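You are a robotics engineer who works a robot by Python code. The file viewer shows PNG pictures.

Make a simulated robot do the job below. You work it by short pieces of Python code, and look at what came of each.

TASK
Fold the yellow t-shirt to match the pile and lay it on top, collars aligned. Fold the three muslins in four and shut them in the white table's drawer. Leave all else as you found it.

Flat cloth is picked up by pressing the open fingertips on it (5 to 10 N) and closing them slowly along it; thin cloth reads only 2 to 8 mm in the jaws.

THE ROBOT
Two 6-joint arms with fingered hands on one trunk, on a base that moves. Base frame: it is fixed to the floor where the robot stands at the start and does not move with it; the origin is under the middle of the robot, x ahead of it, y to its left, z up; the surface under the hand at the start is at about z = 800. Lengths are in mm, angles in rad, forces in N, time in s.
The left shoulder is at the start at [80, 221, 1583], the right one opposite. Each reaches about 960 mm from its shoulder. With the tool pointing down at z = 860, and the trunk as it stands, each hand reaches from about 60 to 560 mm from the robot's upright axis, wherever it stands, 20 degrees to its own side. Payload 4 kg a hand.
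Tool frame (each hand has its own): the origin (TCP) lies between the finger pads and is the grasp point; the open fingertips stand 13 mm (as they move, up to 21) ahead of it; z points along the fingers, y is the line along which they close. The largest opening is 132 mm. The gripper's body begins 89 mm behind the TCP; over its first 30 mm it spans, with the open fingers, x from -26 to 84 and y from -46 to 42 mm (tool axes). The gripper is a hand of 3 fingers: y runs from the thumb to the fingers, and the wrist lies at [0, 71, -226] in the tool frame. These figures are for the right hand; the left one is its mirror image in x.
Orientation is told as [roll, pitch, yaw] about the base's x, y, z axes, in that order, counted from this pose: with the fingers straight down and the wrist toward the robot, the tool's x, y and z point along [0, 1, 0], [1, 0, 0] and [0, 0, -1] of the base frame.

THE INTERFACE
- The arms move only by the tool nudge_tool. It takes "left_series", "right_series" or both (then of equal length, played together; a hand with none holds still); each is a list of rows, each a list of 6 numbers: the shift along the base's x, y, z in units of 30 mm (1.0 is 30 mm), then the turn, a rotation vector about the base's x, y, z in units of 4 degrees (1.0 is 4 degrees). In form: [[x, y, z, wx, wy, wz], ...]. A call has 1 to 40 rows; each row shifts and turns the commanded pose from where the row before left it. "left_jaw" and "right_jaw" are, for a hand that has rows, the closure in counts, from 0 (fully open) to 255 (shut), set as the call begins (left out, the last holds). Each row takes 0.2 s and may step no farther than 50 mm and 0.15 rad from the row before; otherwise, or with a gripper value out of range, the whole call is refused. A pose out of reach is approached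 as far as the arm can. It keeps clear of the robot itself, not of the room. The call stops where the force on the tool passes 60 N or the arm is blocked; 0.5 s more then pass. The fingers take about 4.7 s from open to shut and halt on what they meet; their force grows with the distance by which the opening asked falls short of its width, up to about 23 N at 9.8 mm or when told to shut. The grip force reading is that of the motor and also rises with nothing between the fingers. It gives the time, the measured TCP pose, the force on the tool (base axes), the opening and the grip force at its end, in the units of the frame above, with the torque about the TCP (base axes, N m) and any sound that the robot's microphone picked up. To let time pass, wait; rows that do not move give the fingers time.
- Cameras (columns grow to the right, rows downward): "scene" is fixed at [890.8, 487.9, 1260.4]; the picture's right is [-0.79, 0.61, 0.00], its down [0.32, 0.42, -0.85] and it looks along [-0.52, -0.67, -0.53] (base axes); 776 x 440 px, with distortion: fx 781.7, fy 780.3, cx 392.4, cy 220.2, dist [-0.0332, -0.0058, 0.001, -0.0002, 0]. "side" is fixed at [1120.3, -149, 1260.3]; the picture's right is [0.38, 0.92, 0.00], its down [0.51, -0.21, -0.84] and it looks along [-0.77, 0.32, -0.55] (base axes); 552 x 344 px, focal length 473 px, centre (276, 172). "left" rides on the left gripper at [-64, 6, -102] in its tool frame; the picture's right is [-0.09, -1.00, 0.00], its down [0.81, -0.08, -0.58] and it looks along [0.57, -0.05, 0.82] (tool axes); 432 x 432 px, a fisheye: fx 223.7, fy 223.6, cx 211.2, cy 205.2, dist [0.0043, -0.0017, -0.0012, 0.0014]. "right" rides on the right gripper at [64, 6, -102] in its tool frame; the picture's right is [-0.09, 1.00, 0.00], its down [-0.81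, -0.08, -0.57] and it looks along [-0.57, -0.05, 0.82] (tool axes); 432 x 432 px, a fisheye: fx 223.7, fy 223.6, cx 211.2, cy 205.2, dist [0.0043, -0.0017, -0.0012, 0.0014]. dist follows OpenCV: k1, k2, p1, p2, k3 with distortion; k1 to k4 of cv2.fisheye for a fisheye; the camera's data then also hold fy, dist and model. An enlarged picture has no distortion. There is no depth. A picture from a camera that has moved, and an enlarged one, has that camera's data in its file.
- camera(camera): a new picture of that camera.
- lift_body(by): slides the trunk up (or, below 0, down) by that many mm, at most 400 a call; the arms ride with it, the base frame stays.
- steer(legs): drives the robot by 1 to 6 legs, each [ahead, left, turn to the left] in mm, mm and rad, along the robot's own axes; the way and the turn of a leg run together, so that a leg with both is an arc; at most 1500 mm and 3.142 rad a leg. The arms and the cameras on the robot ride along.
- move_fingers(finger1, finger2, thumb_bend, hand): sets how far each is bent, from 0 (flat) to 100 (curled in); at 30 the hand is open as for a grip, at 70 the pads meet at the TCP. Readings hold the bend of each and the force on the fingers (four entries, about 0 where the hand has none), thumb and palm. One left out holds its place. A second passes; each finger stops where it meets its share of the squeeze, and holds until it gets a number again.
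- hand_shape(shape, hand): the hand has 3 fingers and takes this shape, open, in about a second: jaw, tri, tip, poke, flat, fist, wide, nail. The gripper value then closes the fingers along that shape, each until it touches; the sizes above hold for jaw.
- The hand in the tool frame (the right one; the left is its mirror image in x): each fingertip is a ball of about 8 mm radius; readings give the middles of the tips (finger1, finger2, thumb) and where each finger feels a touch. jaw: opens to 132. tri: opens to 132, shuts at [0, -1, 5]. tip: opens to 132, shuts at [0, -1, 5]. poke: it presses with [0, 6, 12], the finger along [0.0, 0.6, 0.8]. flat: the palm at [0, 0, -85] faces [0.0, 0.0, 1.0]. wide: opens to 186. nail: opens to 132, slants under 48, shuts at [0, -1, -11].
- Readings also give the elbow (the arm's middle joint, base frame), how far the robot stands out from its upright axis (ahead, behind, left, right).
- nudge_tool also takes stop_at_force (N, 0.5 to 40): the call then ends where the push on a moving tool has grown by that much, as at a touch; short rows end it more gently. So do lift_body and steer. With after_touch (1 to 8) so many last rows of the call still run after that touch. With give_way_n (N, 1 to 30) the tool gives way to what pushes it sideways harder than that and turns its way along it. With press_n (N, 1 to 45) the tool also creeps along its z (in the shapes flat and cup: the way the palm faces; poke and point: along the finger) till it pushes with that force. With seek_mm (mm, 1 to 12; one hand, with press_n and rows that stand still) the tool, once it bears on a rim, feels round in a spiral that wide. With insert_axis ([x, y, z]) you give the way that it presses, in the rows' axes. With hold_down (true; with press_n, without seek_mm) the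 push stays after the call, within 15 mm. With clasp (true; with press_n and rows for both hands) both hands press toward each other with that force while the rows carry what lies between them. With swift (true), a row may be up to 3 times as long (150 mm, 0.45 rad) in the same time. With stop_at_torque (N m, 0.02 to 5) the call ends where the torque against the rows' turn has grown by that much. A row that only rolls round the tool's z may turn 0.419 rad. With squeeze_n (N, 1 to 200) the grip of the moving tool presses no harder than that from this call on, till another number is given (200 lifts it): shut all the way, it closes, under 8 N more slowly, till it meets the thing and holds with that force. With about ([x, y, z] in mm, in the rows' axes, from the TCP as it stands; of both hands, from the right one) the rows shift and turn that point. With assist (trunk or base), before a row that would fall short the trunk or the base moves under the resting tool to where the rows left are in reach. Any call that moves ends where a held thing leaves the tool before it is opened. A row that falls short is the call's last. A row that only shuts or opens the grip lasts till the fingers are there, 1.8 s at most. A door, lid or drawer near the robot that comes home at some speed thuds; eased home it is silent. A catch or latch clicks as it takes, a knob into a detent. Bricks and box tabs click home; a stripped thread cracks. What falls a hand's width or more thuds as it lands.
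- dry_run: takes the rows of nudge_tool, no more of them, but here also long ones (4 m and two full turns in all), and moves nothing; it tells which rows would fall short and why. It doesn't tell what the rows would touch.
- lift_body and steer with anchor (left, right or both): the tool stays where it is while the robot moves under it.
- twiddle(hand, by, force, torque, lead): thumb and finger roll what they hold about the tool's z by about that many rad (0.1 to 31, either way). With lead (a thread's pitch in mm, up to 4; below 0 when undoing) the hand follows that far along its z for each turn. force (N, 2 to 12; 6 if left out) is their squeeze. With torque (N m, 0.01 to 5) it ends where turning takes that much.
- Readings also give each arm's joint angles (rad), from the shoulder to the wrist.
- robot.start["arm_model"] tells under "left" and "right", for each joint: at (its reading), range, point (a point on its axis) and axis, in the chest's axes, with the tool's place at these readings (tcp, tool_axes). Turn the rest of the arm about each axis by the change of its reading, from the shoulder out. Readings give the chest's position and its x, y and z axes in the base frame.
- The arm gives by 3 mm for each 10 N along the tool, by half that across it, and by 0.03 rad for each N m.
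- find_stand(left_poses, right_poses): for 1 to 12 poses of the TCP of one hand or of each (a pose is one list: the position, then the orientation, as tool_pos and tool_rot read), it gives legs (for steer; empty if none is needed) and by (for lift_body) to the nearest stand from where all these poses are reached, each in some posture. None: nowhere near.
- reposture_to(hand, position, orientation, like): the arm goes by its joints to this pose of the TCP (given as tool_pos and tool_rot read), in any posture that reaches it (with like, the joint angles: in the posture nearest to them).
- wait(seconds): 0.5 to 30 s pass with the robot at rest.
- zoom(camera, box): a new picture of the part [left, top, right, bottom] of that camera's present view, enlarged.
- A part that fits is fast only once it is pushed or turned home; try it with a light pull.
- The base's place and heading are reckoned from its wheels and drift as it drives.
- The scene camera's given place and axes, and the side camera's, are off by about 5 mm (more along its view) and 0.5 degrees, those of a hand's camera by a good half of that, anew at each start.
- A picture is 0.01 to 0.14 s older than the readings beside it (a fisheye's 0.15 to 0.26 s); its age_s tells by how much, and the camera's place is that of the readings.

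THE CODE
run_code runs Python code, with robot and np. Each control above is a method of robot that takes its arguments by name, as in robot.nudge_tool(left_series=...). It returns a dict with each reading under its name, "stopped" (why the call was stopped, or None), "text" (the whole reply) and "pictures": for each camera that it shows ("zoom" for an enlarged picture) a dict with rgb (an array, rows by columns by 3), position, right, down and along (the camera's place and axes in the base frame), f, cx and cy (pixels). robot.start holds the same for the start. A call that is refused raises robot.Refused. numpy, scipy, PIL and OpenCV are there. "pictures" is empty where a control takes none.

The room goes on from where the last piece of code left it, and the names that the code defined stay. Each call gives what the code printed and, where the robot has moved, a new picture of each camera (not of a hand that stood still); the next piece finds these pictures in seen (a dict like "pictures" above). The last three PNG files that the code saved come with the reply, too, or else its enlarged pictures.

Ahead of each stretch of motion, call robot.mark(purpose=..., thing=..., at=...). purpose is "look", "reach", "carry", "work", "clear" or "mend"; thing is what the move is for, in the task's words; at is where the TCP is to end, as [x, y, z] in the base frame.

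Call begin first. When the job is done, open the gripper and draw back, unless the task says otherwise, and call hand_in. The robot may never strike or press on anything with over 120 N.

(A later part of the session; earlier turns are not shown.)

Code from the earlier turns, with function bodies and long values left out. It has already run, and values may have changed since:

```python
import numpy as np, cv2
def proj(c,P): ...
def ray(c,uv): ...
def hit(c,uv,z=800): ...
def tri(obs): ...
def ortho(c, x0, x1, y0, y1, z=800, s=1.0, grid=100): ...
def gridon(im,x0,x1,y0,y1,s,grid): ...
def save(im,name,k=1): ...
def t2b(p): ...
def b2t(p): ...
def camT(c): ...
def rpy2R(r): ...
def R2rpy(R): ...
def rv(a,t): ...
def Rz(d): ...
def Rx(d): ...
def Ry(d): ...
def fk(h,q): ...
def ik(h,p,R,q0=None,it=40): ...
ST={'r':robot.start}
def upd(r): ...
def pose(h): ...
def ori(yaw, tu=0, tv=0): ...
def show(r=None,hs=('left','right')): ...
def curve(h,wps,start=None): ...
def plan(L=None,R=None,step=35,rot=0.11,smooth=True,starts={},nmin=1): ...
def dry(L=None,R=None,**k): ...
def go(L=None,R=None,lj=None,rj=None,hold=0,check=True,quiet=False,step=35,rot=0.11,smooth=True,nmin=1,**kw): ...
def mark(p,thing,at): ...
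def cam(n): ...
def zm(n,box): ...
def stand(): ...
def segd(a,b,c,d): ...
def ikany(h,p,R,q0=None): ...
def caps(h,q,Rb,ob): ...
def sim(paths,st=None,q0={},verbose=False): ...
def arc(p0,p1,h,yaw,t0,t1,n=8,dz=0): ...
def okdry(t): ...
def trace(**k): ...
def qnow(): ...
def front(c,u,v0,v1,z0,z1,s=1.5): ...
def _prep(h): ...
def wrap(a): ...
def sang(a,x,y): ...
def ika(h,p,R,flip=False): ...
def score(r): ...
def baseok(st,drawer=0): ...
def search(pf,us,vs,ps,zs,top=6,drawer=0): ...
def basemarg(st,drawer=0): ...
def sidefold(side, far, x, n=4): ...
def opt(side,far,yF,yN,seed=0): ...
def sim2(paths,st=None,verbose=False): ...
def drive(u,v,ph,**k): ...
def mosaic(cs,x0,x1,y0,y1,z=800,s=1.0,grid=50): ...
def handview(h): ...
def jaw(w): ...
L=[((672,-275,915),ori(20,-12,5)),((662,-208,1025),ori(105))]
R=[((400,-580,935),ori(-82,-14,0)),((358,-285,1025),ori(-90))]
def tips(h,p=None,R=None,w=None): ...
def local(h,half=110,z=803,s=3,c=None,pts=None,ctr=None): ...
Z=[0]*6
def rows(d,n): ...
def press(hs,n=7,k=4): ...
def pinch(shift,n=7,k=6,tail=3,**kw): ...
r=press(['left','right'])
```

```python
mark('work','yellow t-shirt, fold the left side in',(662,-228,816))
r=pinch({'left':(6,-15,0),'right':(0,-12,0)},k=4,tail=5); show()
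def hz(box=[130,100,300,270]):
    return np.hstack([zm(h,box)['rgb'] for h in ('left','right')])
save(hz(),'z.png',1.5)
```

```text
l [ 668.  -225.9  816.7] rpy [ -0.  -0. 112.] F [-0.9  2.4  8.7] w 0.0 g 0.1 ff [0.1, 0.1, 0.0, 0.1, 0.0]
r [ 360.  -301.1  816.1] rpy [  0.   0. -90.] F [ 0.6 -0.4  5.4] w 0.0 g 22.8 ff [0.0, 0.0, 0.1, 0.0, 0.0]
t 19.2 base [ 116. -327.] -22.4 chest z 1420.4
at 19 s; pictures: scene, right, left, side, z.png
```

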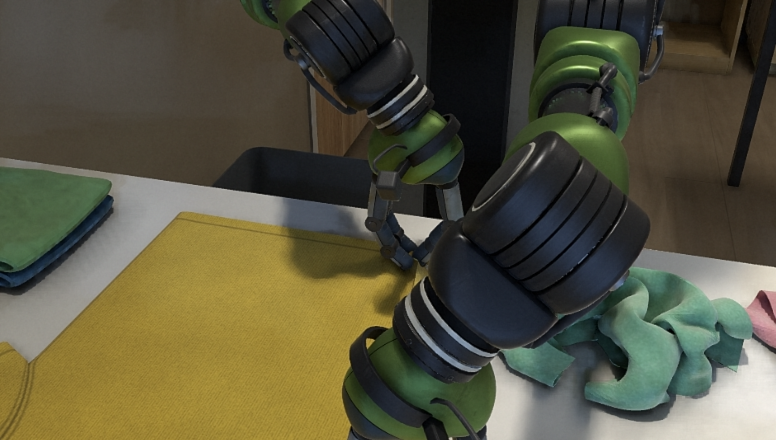

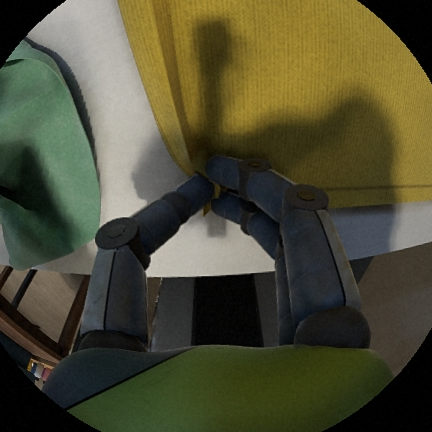

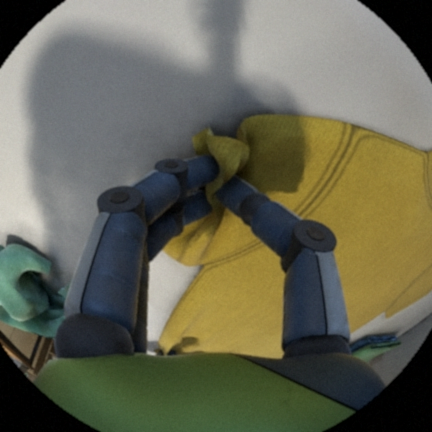

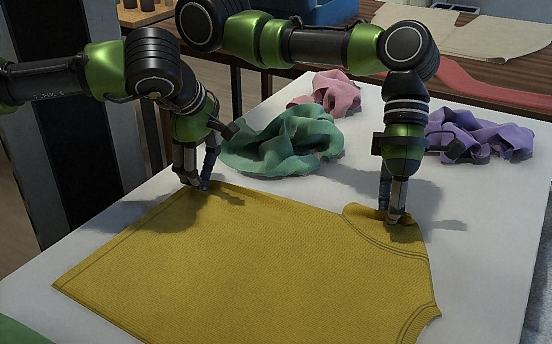

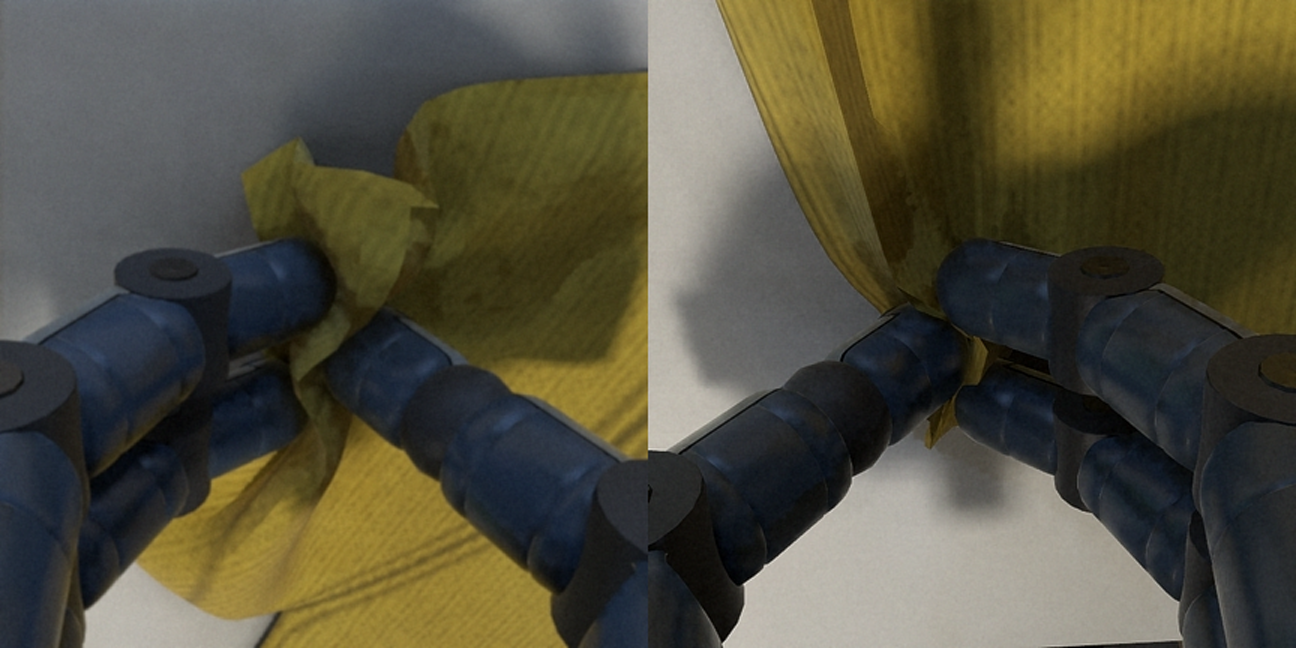

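```python
L=[((669,-250,868),ori(106,0,-6)),((670,-325,905),ori(98,-2,-16))]
R=[((360,-306,834),ori(-92,0,-10)),((360,-326,845),ori(-95,0,-26))]
plan(L,R); print(sim2(trace()))
r=go(L,R,step=20,rot=0.07)
save(hz([100,60,330,290]),'z.png',1.5)
```

```text
{'slack': 193, 'marg': 0.36, 'gap': 80, 'body': 41, 'vmin': -645, 'zlow': 883}
l [ 669.3 -326.5  901.4] rpy [ -4. -15.  99.] F [-0.3  0.5 -0.1] w 0.0 g 23.3 ff [0.1, 0.0, 0.0, 0.0, 0.0]
r [ 359.4 -327.2  842.5] rpy [ -3.  26. -95.] F [-0.7  0.8 -1.6] w 0.0 g 23.3 ff [0.0, 0.0, 0.0, 0.0, 0.0]
t 21.6 base [ 116. -327.] -22.4 chest z 1420.3
at 22 s; pictures: scene, right, left, side, z.png
```

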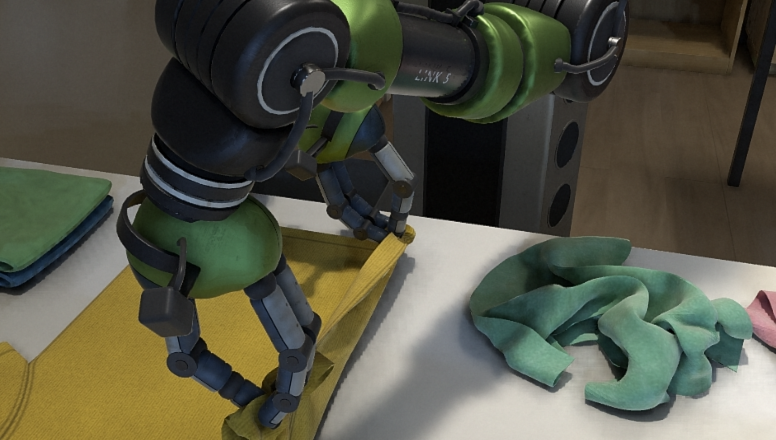

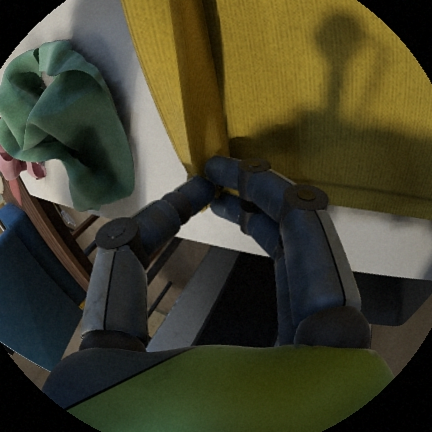

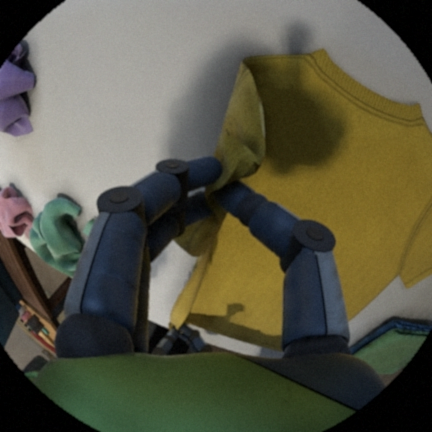

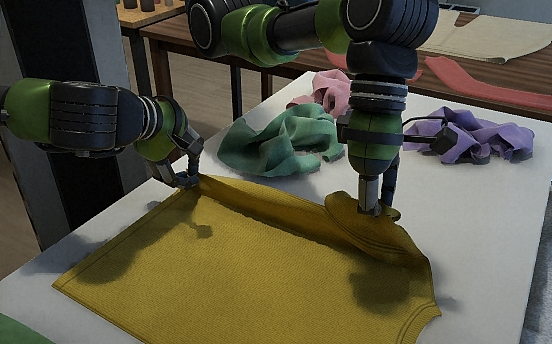

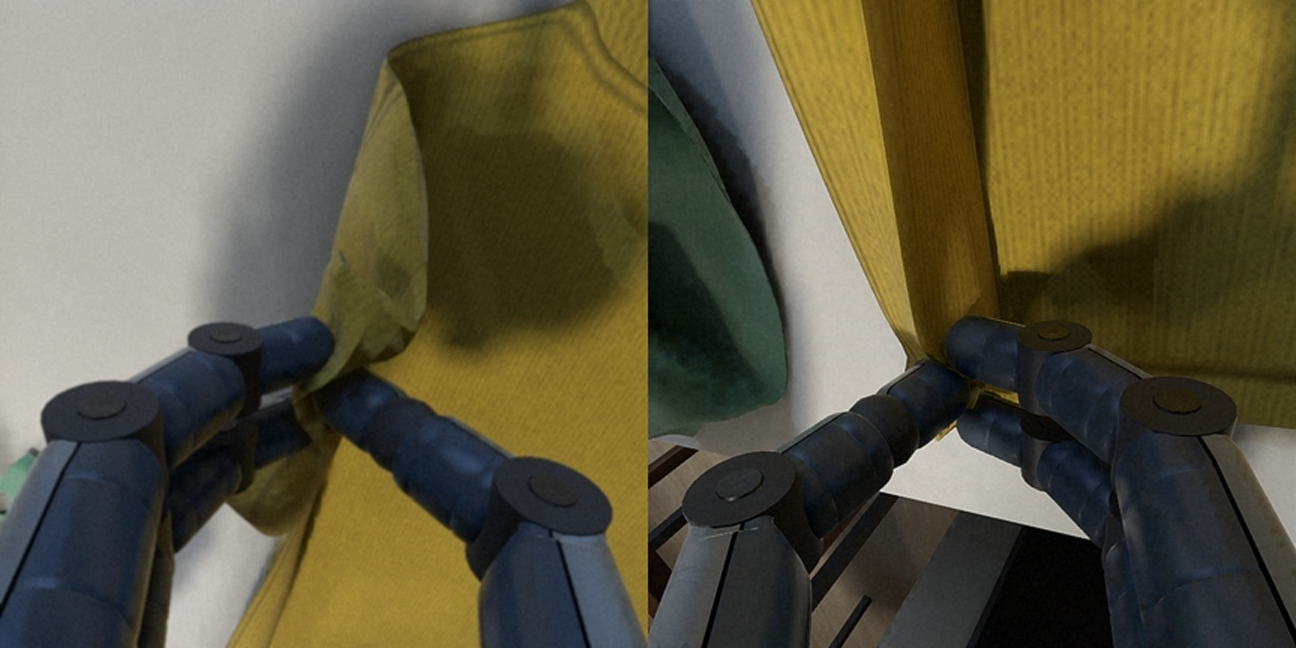

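```python
L=[((670,-390,880),ori(94,-4,-25)),((670,-425,842),ori(90,-5,-32))]
R=[((360,-352,846),ori(-98,0,-38)),((360,-372,838),ori(-100,0,-48))]
plan(L,R); print(sim2(trace()))
r=go(L,R,step=20,rot=0.07)
def views(x0=280,x1=820,y0=-700,y1=-200,z=806,s=0.8,names=('scene','side','left','right')):
    o=[]
    for n in names:
        o.append(ortho(cam(n),x0,x1,y0,y1,z,s,50) if n in('scene','side') else mosaic(handview(n)[::-1],x0,x1,y0,y1,z,s))
    return np.hstack(o)
save(views(),'o.png')
```

```text
{'slack': 109, 'marg': 0.37, 'gap': 112, 'body': 56, 'vmin': -648, 'zlow': 867}
l [ 671.1 -424.2  841.5] rpy [ -6. -32.  91.] F [-0.4  0.5  0.8] w 0.0 g 22.8 ff [0.1, 0.0, 0.1, 0.0, 0.0]
r [ 359.7 -372.3  838.3] rpy [ -11.   47. -105.] F [-1.2  0.6 -2.2] w 0.0 g 22.6 ff [0.0, 0.0, 0.1, 0.0, 0.0]
t 27.4 base [ 116. -327.] -22.4 chest z 1420.3
at 29 s; pictures: scene, right, left, side, o.png
```

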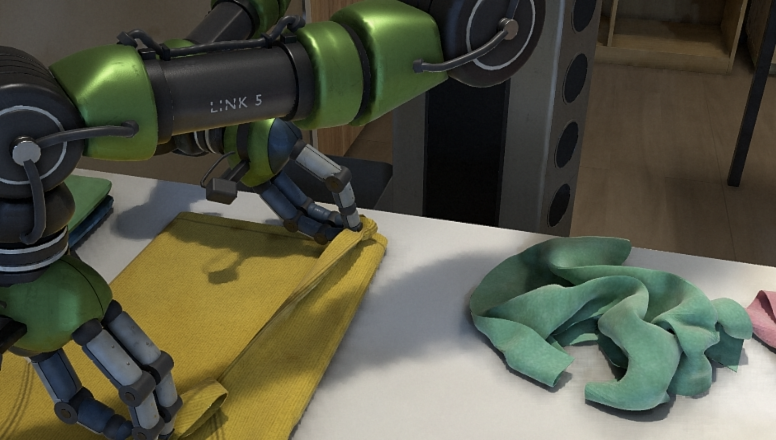

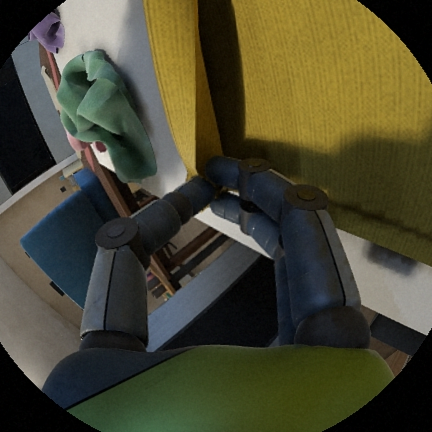

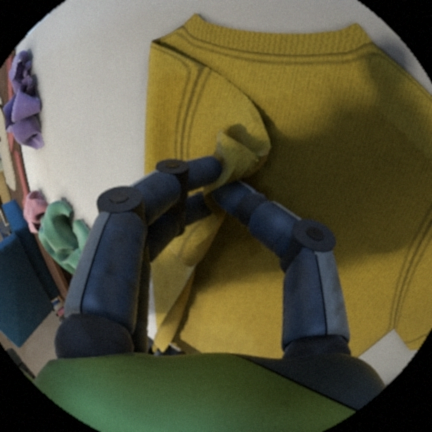

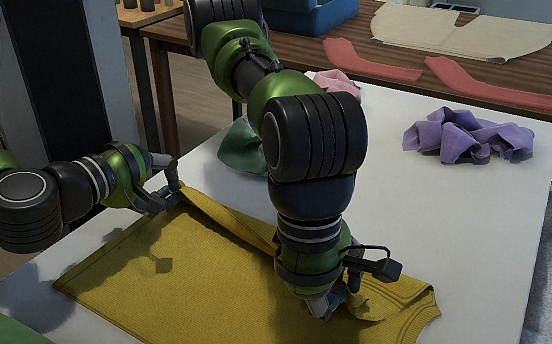

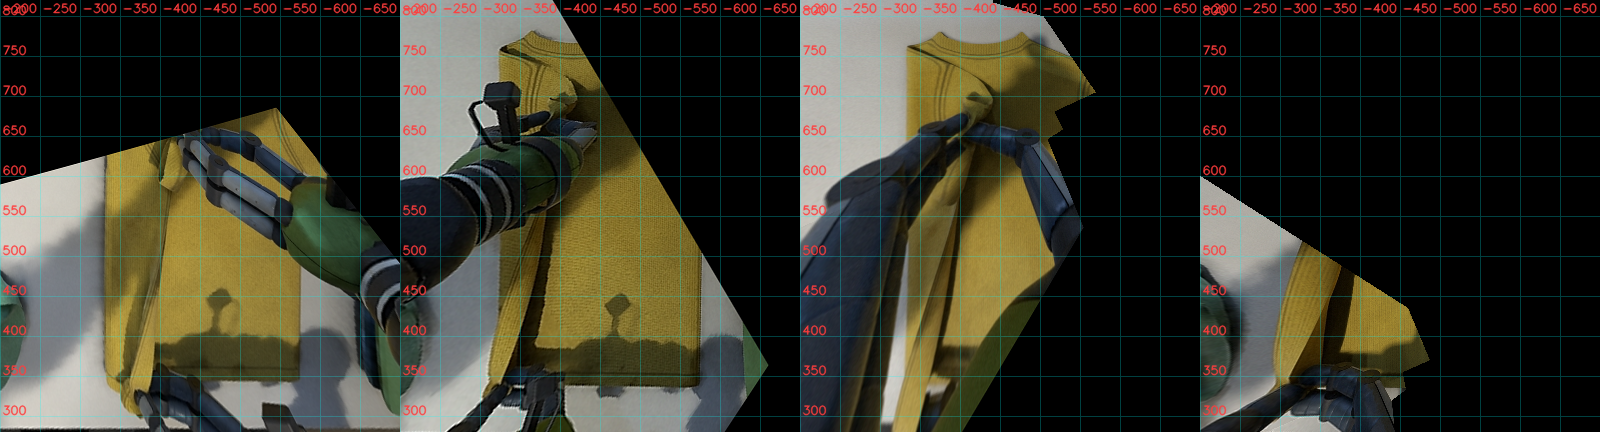

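```python
mark('clear','yellow t-shirt',(670,-520,900))
L=[((670,-428,836),None),((670,-470,838),ori(90,-5,-36)),((670,-520,890),ori(90,-3,-25))]
R=[((360,-373,836),None),((360,-410,840),None),((360,-465,890),ori(-96,0,-30))]
r=go([L[0]],[R[0]],lj=jaw(36),rj=jaw(28),nmin=2,hold=3,quiet=True)
r=go(L[1:],R[1:],step=20,rot=0.07)
save(views(),'o.png')
```

```text
l [ 669.9 -520.6  890.2] rpy [ -4. -25.  91.] F [-0.5  0.3 -0.3] w 36.9 g 0.1 ff [0.0, 0.0, 0.0, 0.0, 0.1]
r [ 359.7 -465.4  890.3] rpy [ -3.  30. -97.] F [-1.7  0.7 -1.9] w 28.1 g 0.0 ff [0.0, 0.1, 0.0, 0.0, 0.0]
t 32.8 base [ 116. -327.] -22.4 chest z 1420.3
at 33 s; pictures: scene, right, left, side, o.png
```

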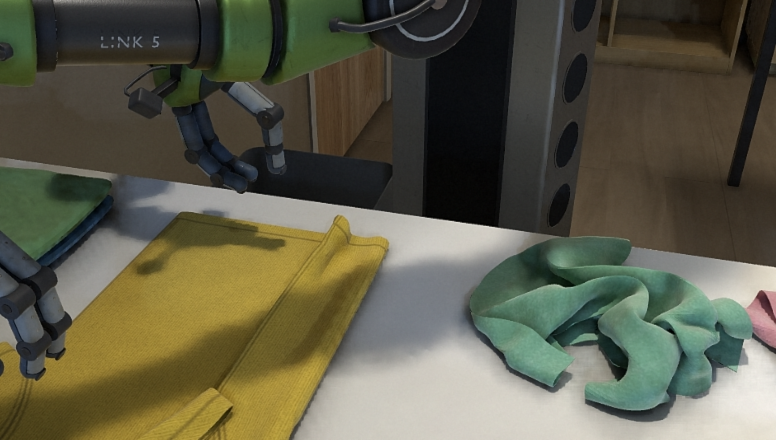

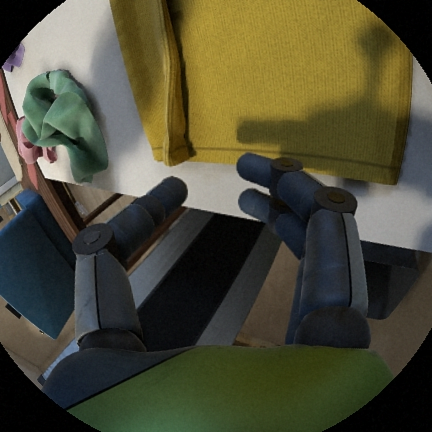

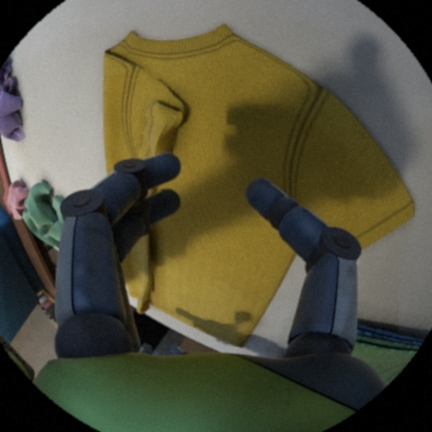

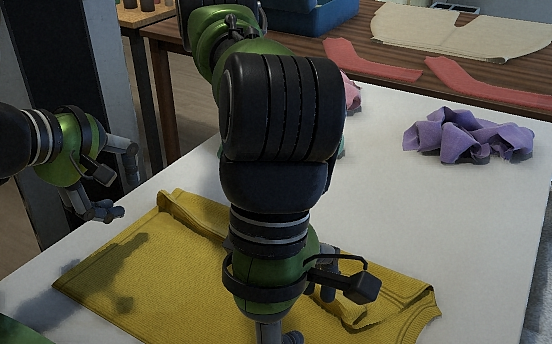

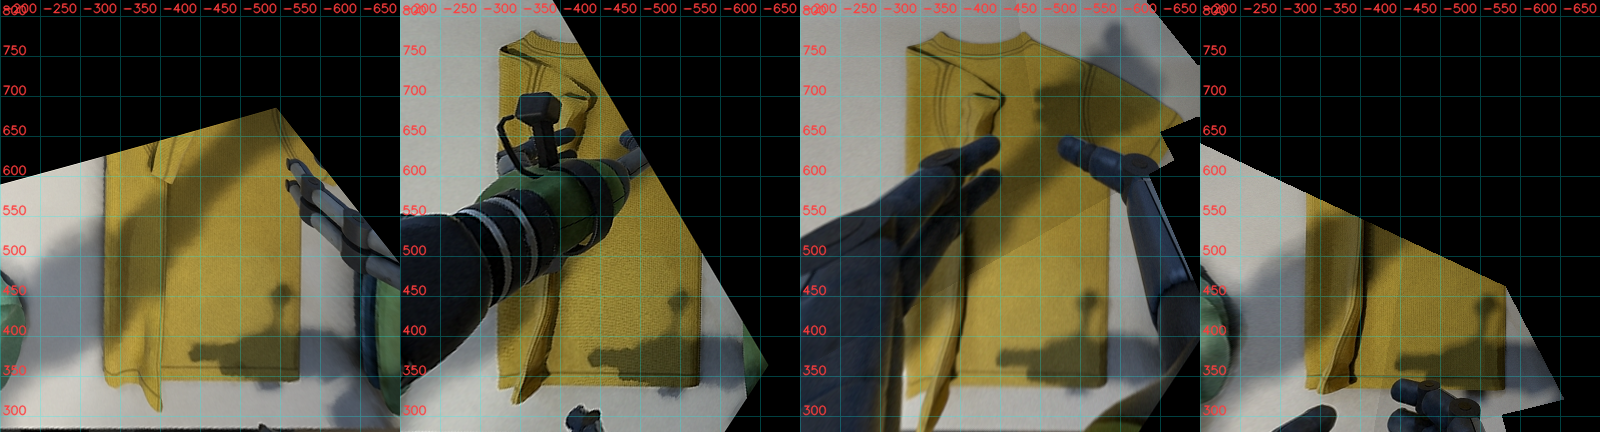

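```python
a=zm('left',[90,40,220,170]); b=zm('right',[110,70,230,190]); c=zm('scene',[290,190,410,280]); d=zm('scene',[120,350,280,440])
save(np.vstack([np.hstack([a['rgb'],b['rgb'],np.zeros((432,688,3),np.uint8)]),np.hstack([c['rgb'][:432],d['rgb'][:432]])]),'z.png')
```

```text
at 33 s; pictures: z.png
```

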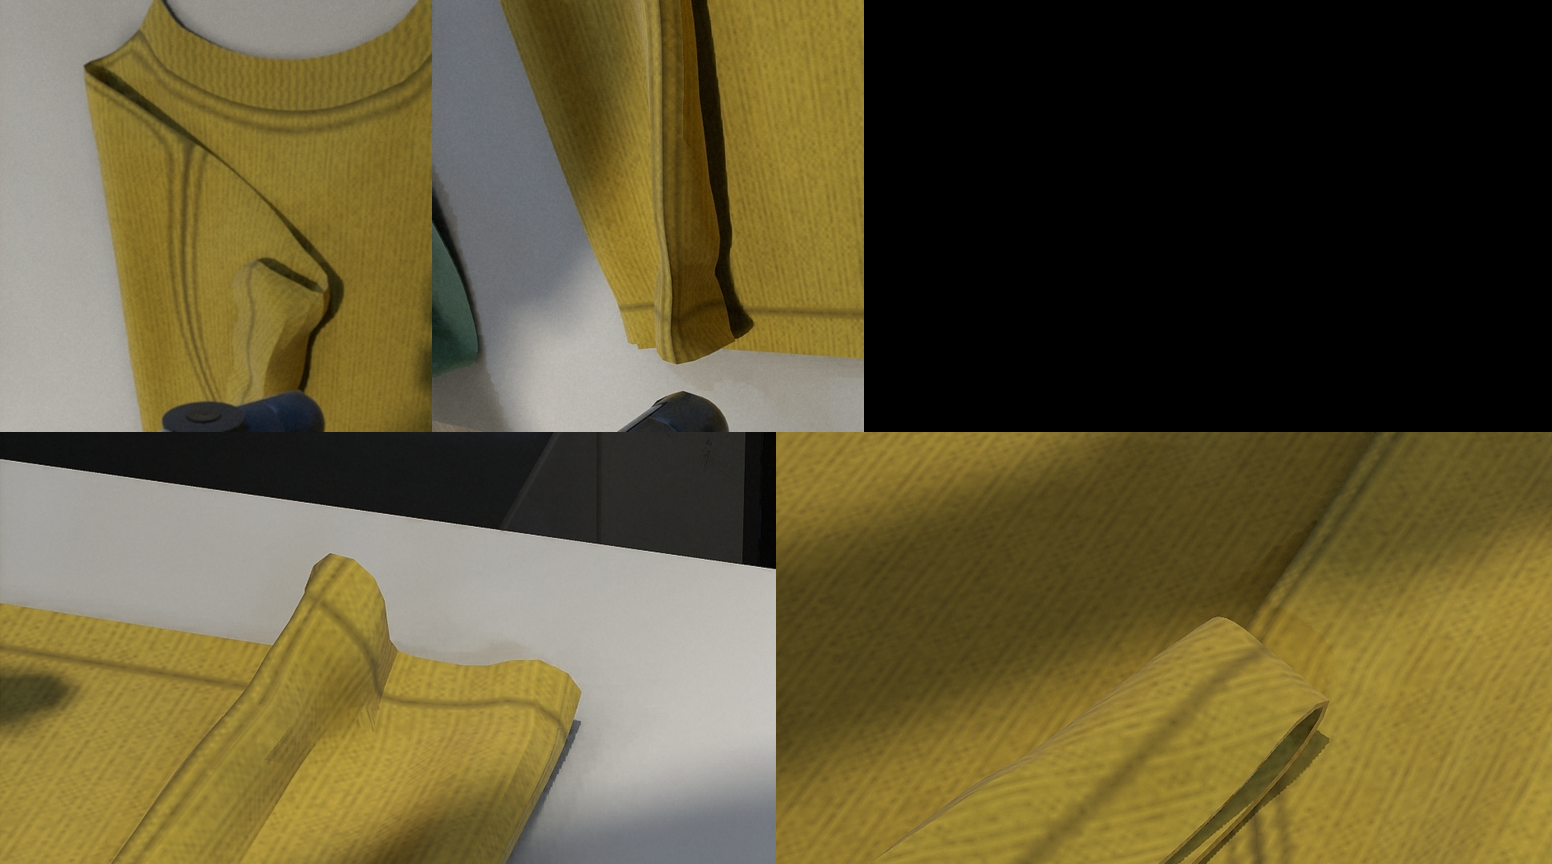

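```python
mark('work','yellow t-shirt, smooth the left flap',(655,-505,822))
L=[((666,-420,865),ori(90,0,-8)),((664,-378,835),ori(90)),((663,-392,822),None)]
R=[((362,-380,868),ori(-92,0,-10)),((362,-338,840),ori(-90)),((362,-352,824),None)]
plan(L,R); print(sim2(trace()))
r=go(L,R,lj=jaw(12),rj=jaw(12),step=25,rot=0.1)
r=go([((655,-500,821.5),None)],[((362,-415,821),None)],step=14)
save(views(),'o.png')
```

```text
{'slack': 93, 'marg': 0.19, 'gap': 67, 'body': 49, 'vmin': -701, 'zlow': 889}
l [ 662.9 -391.3  821.5] rpy [ 0.  0. 90.] F [0.7 0.7 0.5] w 10.9 g 0.1 ff [0.0, 0.0, 0.0, 0.0, 0.0]
r [ 363.  -351.9  824. ] rpy [ -0.  -0. -90.] F [-0.3 -0.   0. ] w 12.0 g 0.1 ff [0.0, 0.1, 0.0, 0.0, 0.0]
t 35.5 base [ 116. -327.] -22.4 chest z 1420.3 
l [ 654.8 -500.3  821.3] rpy [ 0.  0. 90.] F [0.2 0.7 0.3] w 10.9 g 0.2 ff [0.0, 0.0, 0.0, 0.0, 0.0]
r [ 361.9 -414.8  821.3] rpy [ -0.  -0. -90.] F [-0.2  0.8  0.6] w 11.7 g 0.0 ff [0.0, 0.1, 0.0, 0.0, 0.0]
t 37.5 base [ 116. -327.] -22.4 chest z 1420.3
at 37 s; pictures: scene, right, left, side, o.png
```

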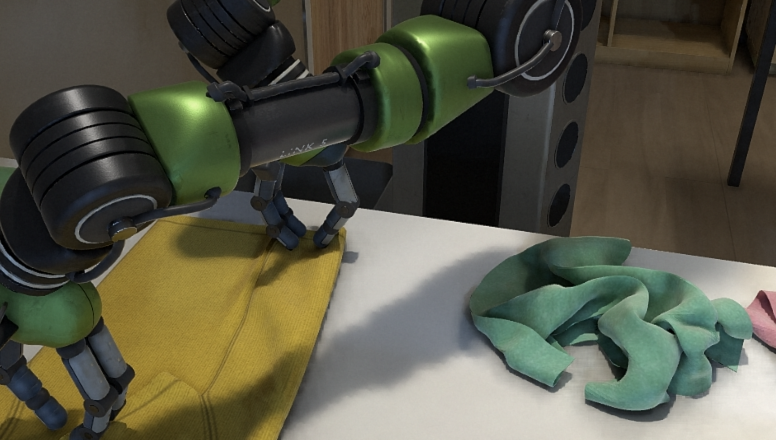

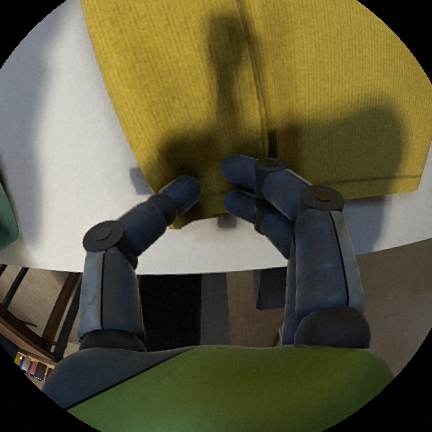

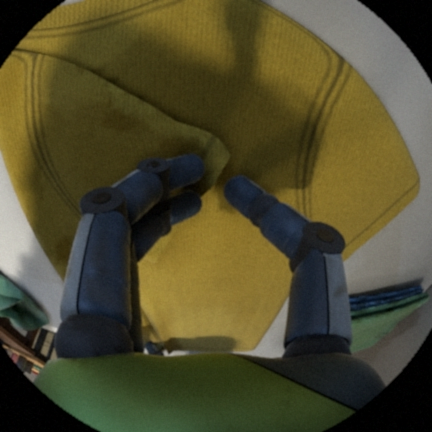

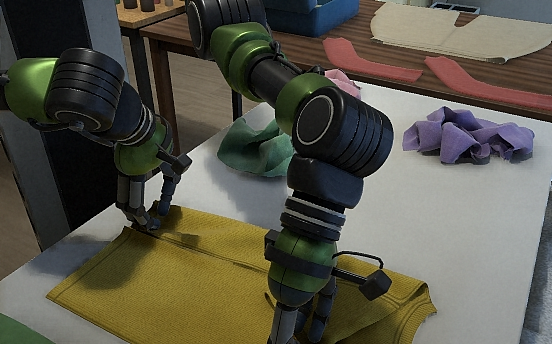

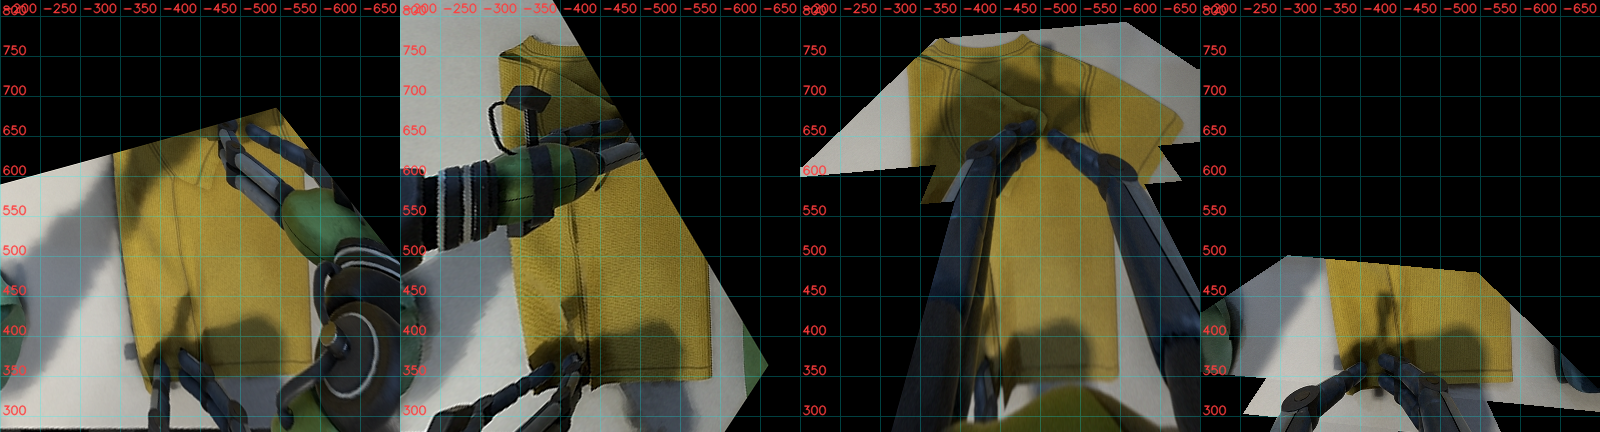

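```python
def pad(im,h,w=None):
    o=np.zeros((h,w or im.shape[1],3),np.uint8); o[:im.shape[0],:im.shape[1]]=im[:h,:o.shape[1]]; return o
def sheet(ims,name,cols=2,k=1):
    ims=[i['rgb'] if isinstance(i,dict) else i for i in ims]; rs=[]
    for j in range(0,len(ims),cols):
        h=max(i.shape[0] for i in ims[j:j+cols]); rs.append(np.hstack([pad(i,h) for i in ims[j:j+cols]]))
    w=max(r.shape[1] for r in rs); save(np.vstack([pad(r,r.shape[0],w) for r in rs]),name,k)
sheet([zm('scene',[200,190,380,300]),zm('side',[40,180,220,310]),zm('right',[110,60,330,280]),zm('scene',[120,280,360,440])],'z.png')
```

```text
at 37 s; pictures: z.png
```

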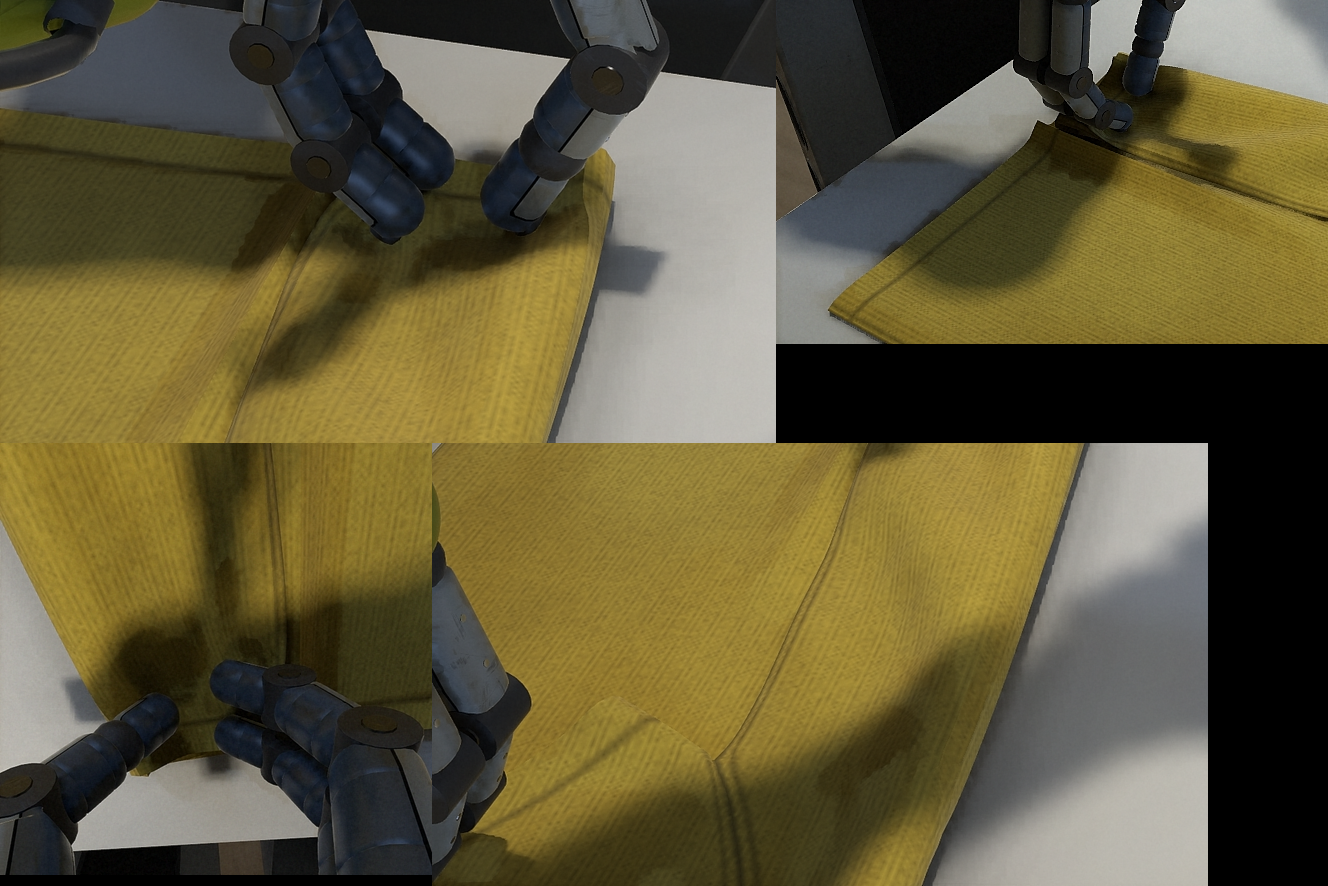

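```python
mark('mend','yellow t-shirt, straighten the left fold',(362,-367,821))
r=go([((655,-510,870),None)],[((361,-367,820.7),None)],step=12)
save(views(),'o.png')
```

```text
l [ 655.  -509.9  870.2] rpy [ 0.  0. 90.] F [0.8 0.4 0.4] w 10.9 g 0.0 ff [0.0, 0.0, 0.0, 0.0, 0.0]
r [ 361.6 -367.2  820.1] rpy [ -0.  -0. -90.] F [-0.6 -0.4  0.8] w 11.7 g 0.0 ff [0.0, 0.1, 0.0, 0.0, 0.1]
t 39.0 base [ 116. -327.] -22.4 chest z 1420.3
at 39 s; pictures: scene, right, left, side, o.png
```

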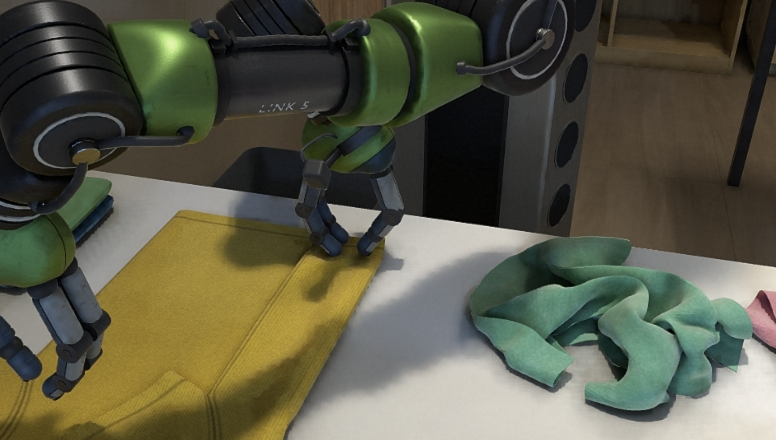

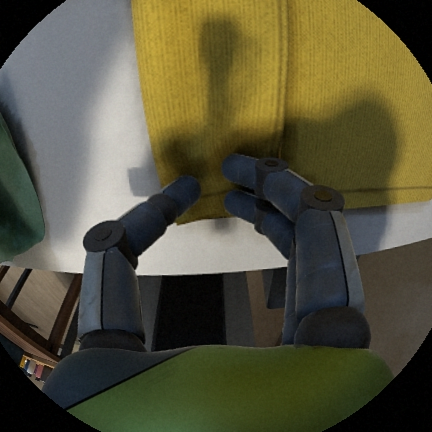

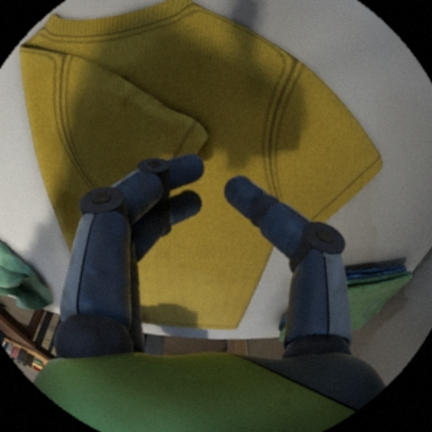

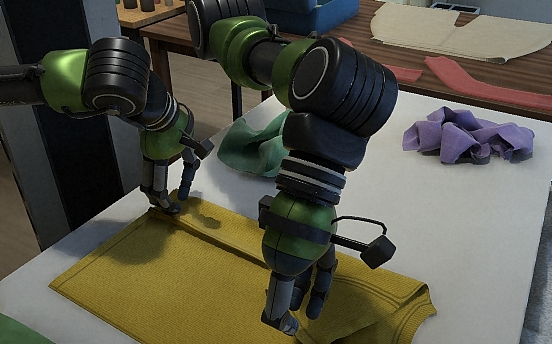

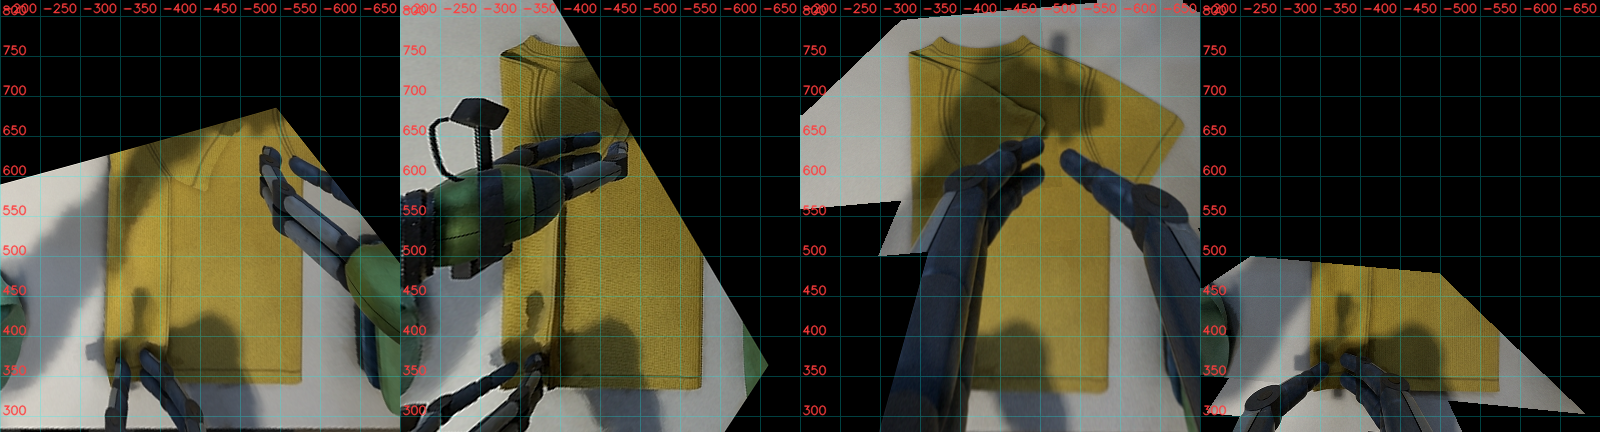

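```python
mark('reach','yellow t-shirt, right sleeve and hem corner',(655,-642,850))
L=[((655,-530,875),ori(88)),((655,-590,872),ori(80)),((655,-642,850),ori(70))]
R=[((361.5,-367,848),None),((360,-460,868),None),((360,-560,850),None)]
plan(L,R); print(sim2(trace()))
r=go([((655,-518,873),None)],[R[0]],quiet=True) if False else None
r=go(L,R,lj=jaw(34),rj=None,step=30)
r=upd(robot.nudge_tool(right_series=[Z],right_jaw=jaw(26))) if False else r
save(np.hstack([local('left')[:660,:660],local('right',pts=tips('right',w=26))[:660,:660]]),'o.png')
```

```text
{'slack': 41, 'marg': 0.13, 'gap': 43, 'body': 51, 'vmin': -691, 'zlow': 887}
l [ 654.9 -642.1  850.4] rpy [ 0.  0. 70.] F [0.2 1.  0.2] w 33.0 g 0.1 ff [0.0, 0.0, 0.1, 0.0, 0.0]
r [ 359.4 -559.8  850.7] rpy [ -0.  -0. -90.] F [-0.6  0.3  0.3] w 11.7 g 0.1 ff [0.0, 0.1, 0.0, 0.0, 0.1]
t 41.3 base [ 116. -327.] -22.4 chest z 1420.3
at 41 s; pictures: scene, right, left, side, o.png
```

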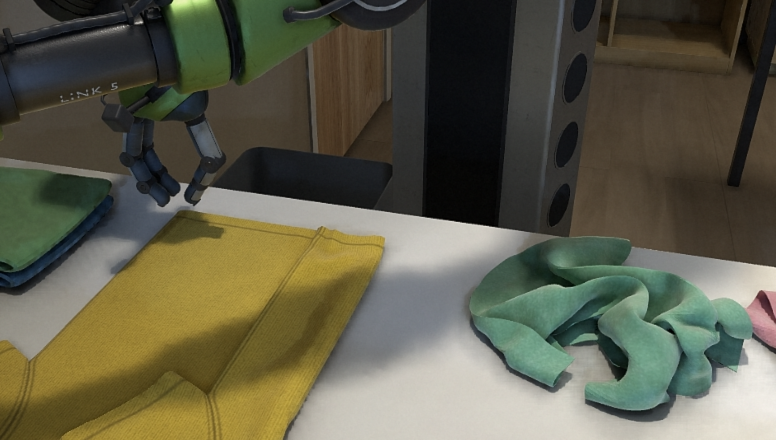

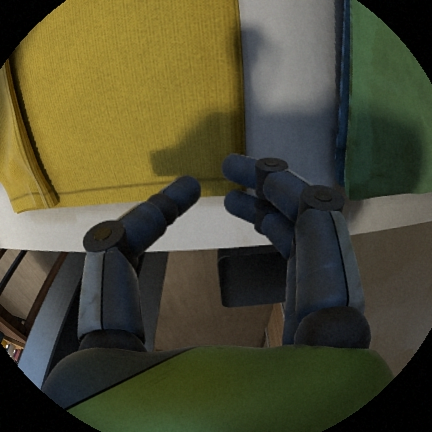

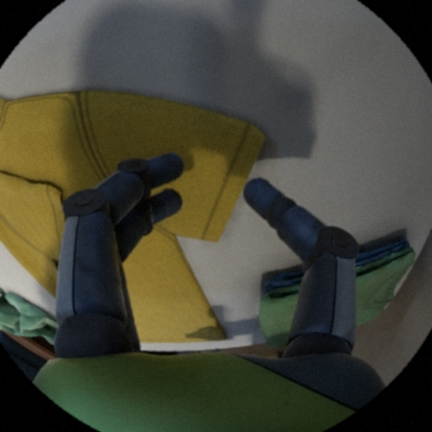

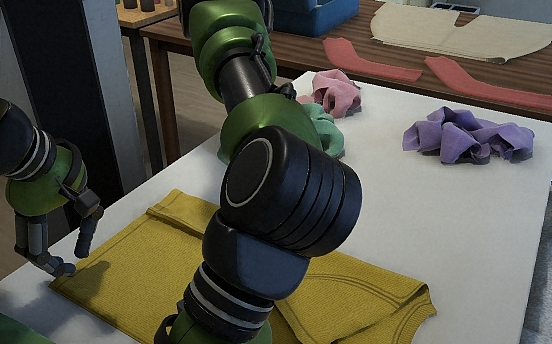

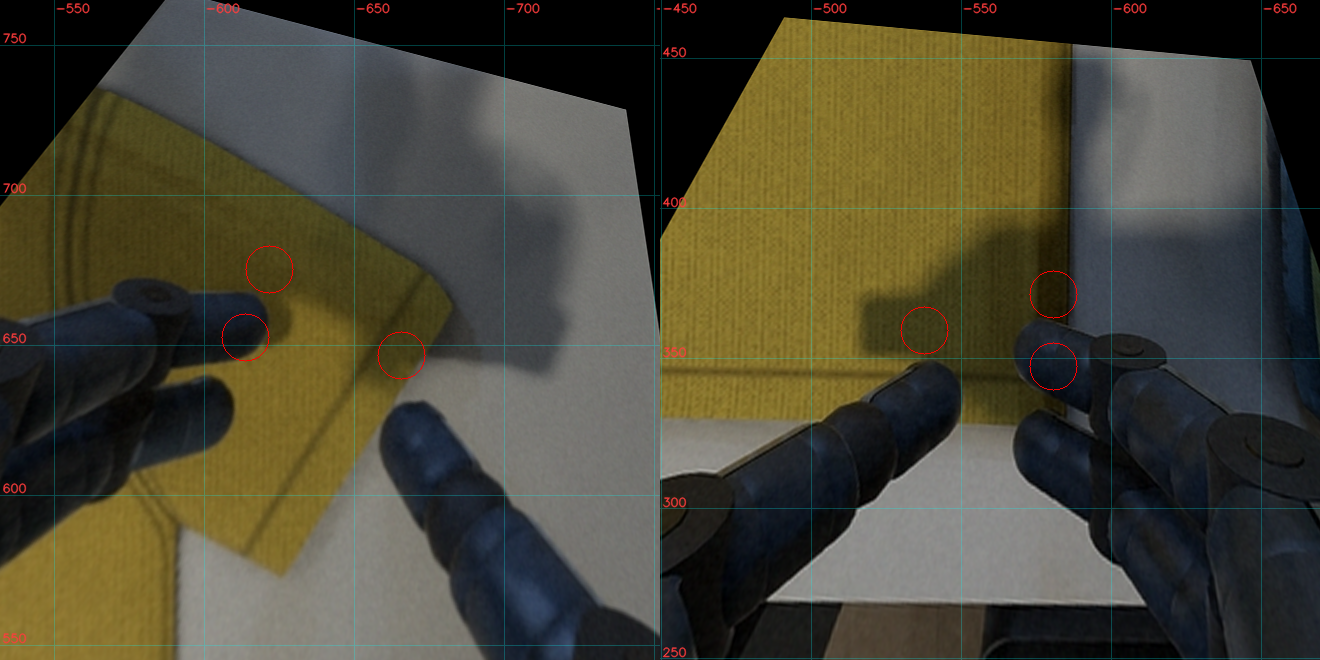

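```python
r=go([((653,-646,821),None)],[((354,-565.5,821),None)],lj=jaw(28),rj=jaw(24),step=12,quiet=True)
r=press(['left','right'],n=6,k=3); show()
mark('work','yellow t-shirt, fold the right side in',(660,-400,840))
r=pinch({'left':(5,15,0),'right':(0,14,0)},n=6,k=3,tail=5); show()
L=[((659,-605,872),ori(76,0,6)),((660,-517,920),ori(84,2,18))]
R=[((354,-546,836),ori(-90,0,10)),((354,-519,850),ori(-92,0,24))]
plan(L,R); print(sim2(trace()))
r=go(L,R,step=22,rot=0.08)
save(hz([100,60,330,290]),'z.png',1.5)
```

```text
l [ 653.  -646.4  816.5] rpy [ 0.  0. 70.] F [-0.3  1.5  5.4] w 26.8 g 0.1 ff [0.0, 0.1, 0.0, 0.0, 0.0]
r [ 353.9 -565.3  816.2] rpy [ -0.  -0. -90.] F [0.2 0.6 2.9] w 23.4 g 0.0 ff [0.0, 0.1, 0.0, 0.0, 0.0]
t 43.5 base [ 116. -327.] -22.4 chest z 1420.5 
l [ 658.4 -631.7  816.5] rpy [ 0.  0. 70.] F [-0.1  0.1  4.6] w 0.0 g 23.2 ff [0.0, 0.1, 0.0, 0.1, 0.0]
r [ 354.2 -551.8  816.2] rpy [ -0.  -0. -90.] F [-0.4  0.   4.7] w 0.0 g 22.7 ff [0.0, 0.1, 0.0, 0.0, 0.0]
t 45.5 base [ 116. -327.] -22.4 chest z 1420.2 
{'slack': 27, 'marg': 0.23, 'gap': 143, 'body': 52, 'vmin': -683, 'zlow': 883}
l [ 659.8 -516.1  918.1] rpy [-0. 18. 84.] F [ 0.9  0.4 -0.6] w 0.0 g 23.0 ff [0.0, 0.1, 0.0, 0.1, 0.0]
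r [ 354.2 -518.1  848.7] rpy [  1. -24. -92.] F [0.3 0.3 1.4] w 0.0 g 23.2 ff [0.0, 0.1, 0.1, 0.0, 0.0]
t 47.7 base [ 116. -327.] -22.4 chest z 1420.3
at 48 s; pictures: scene, right, left, side, z.png
```

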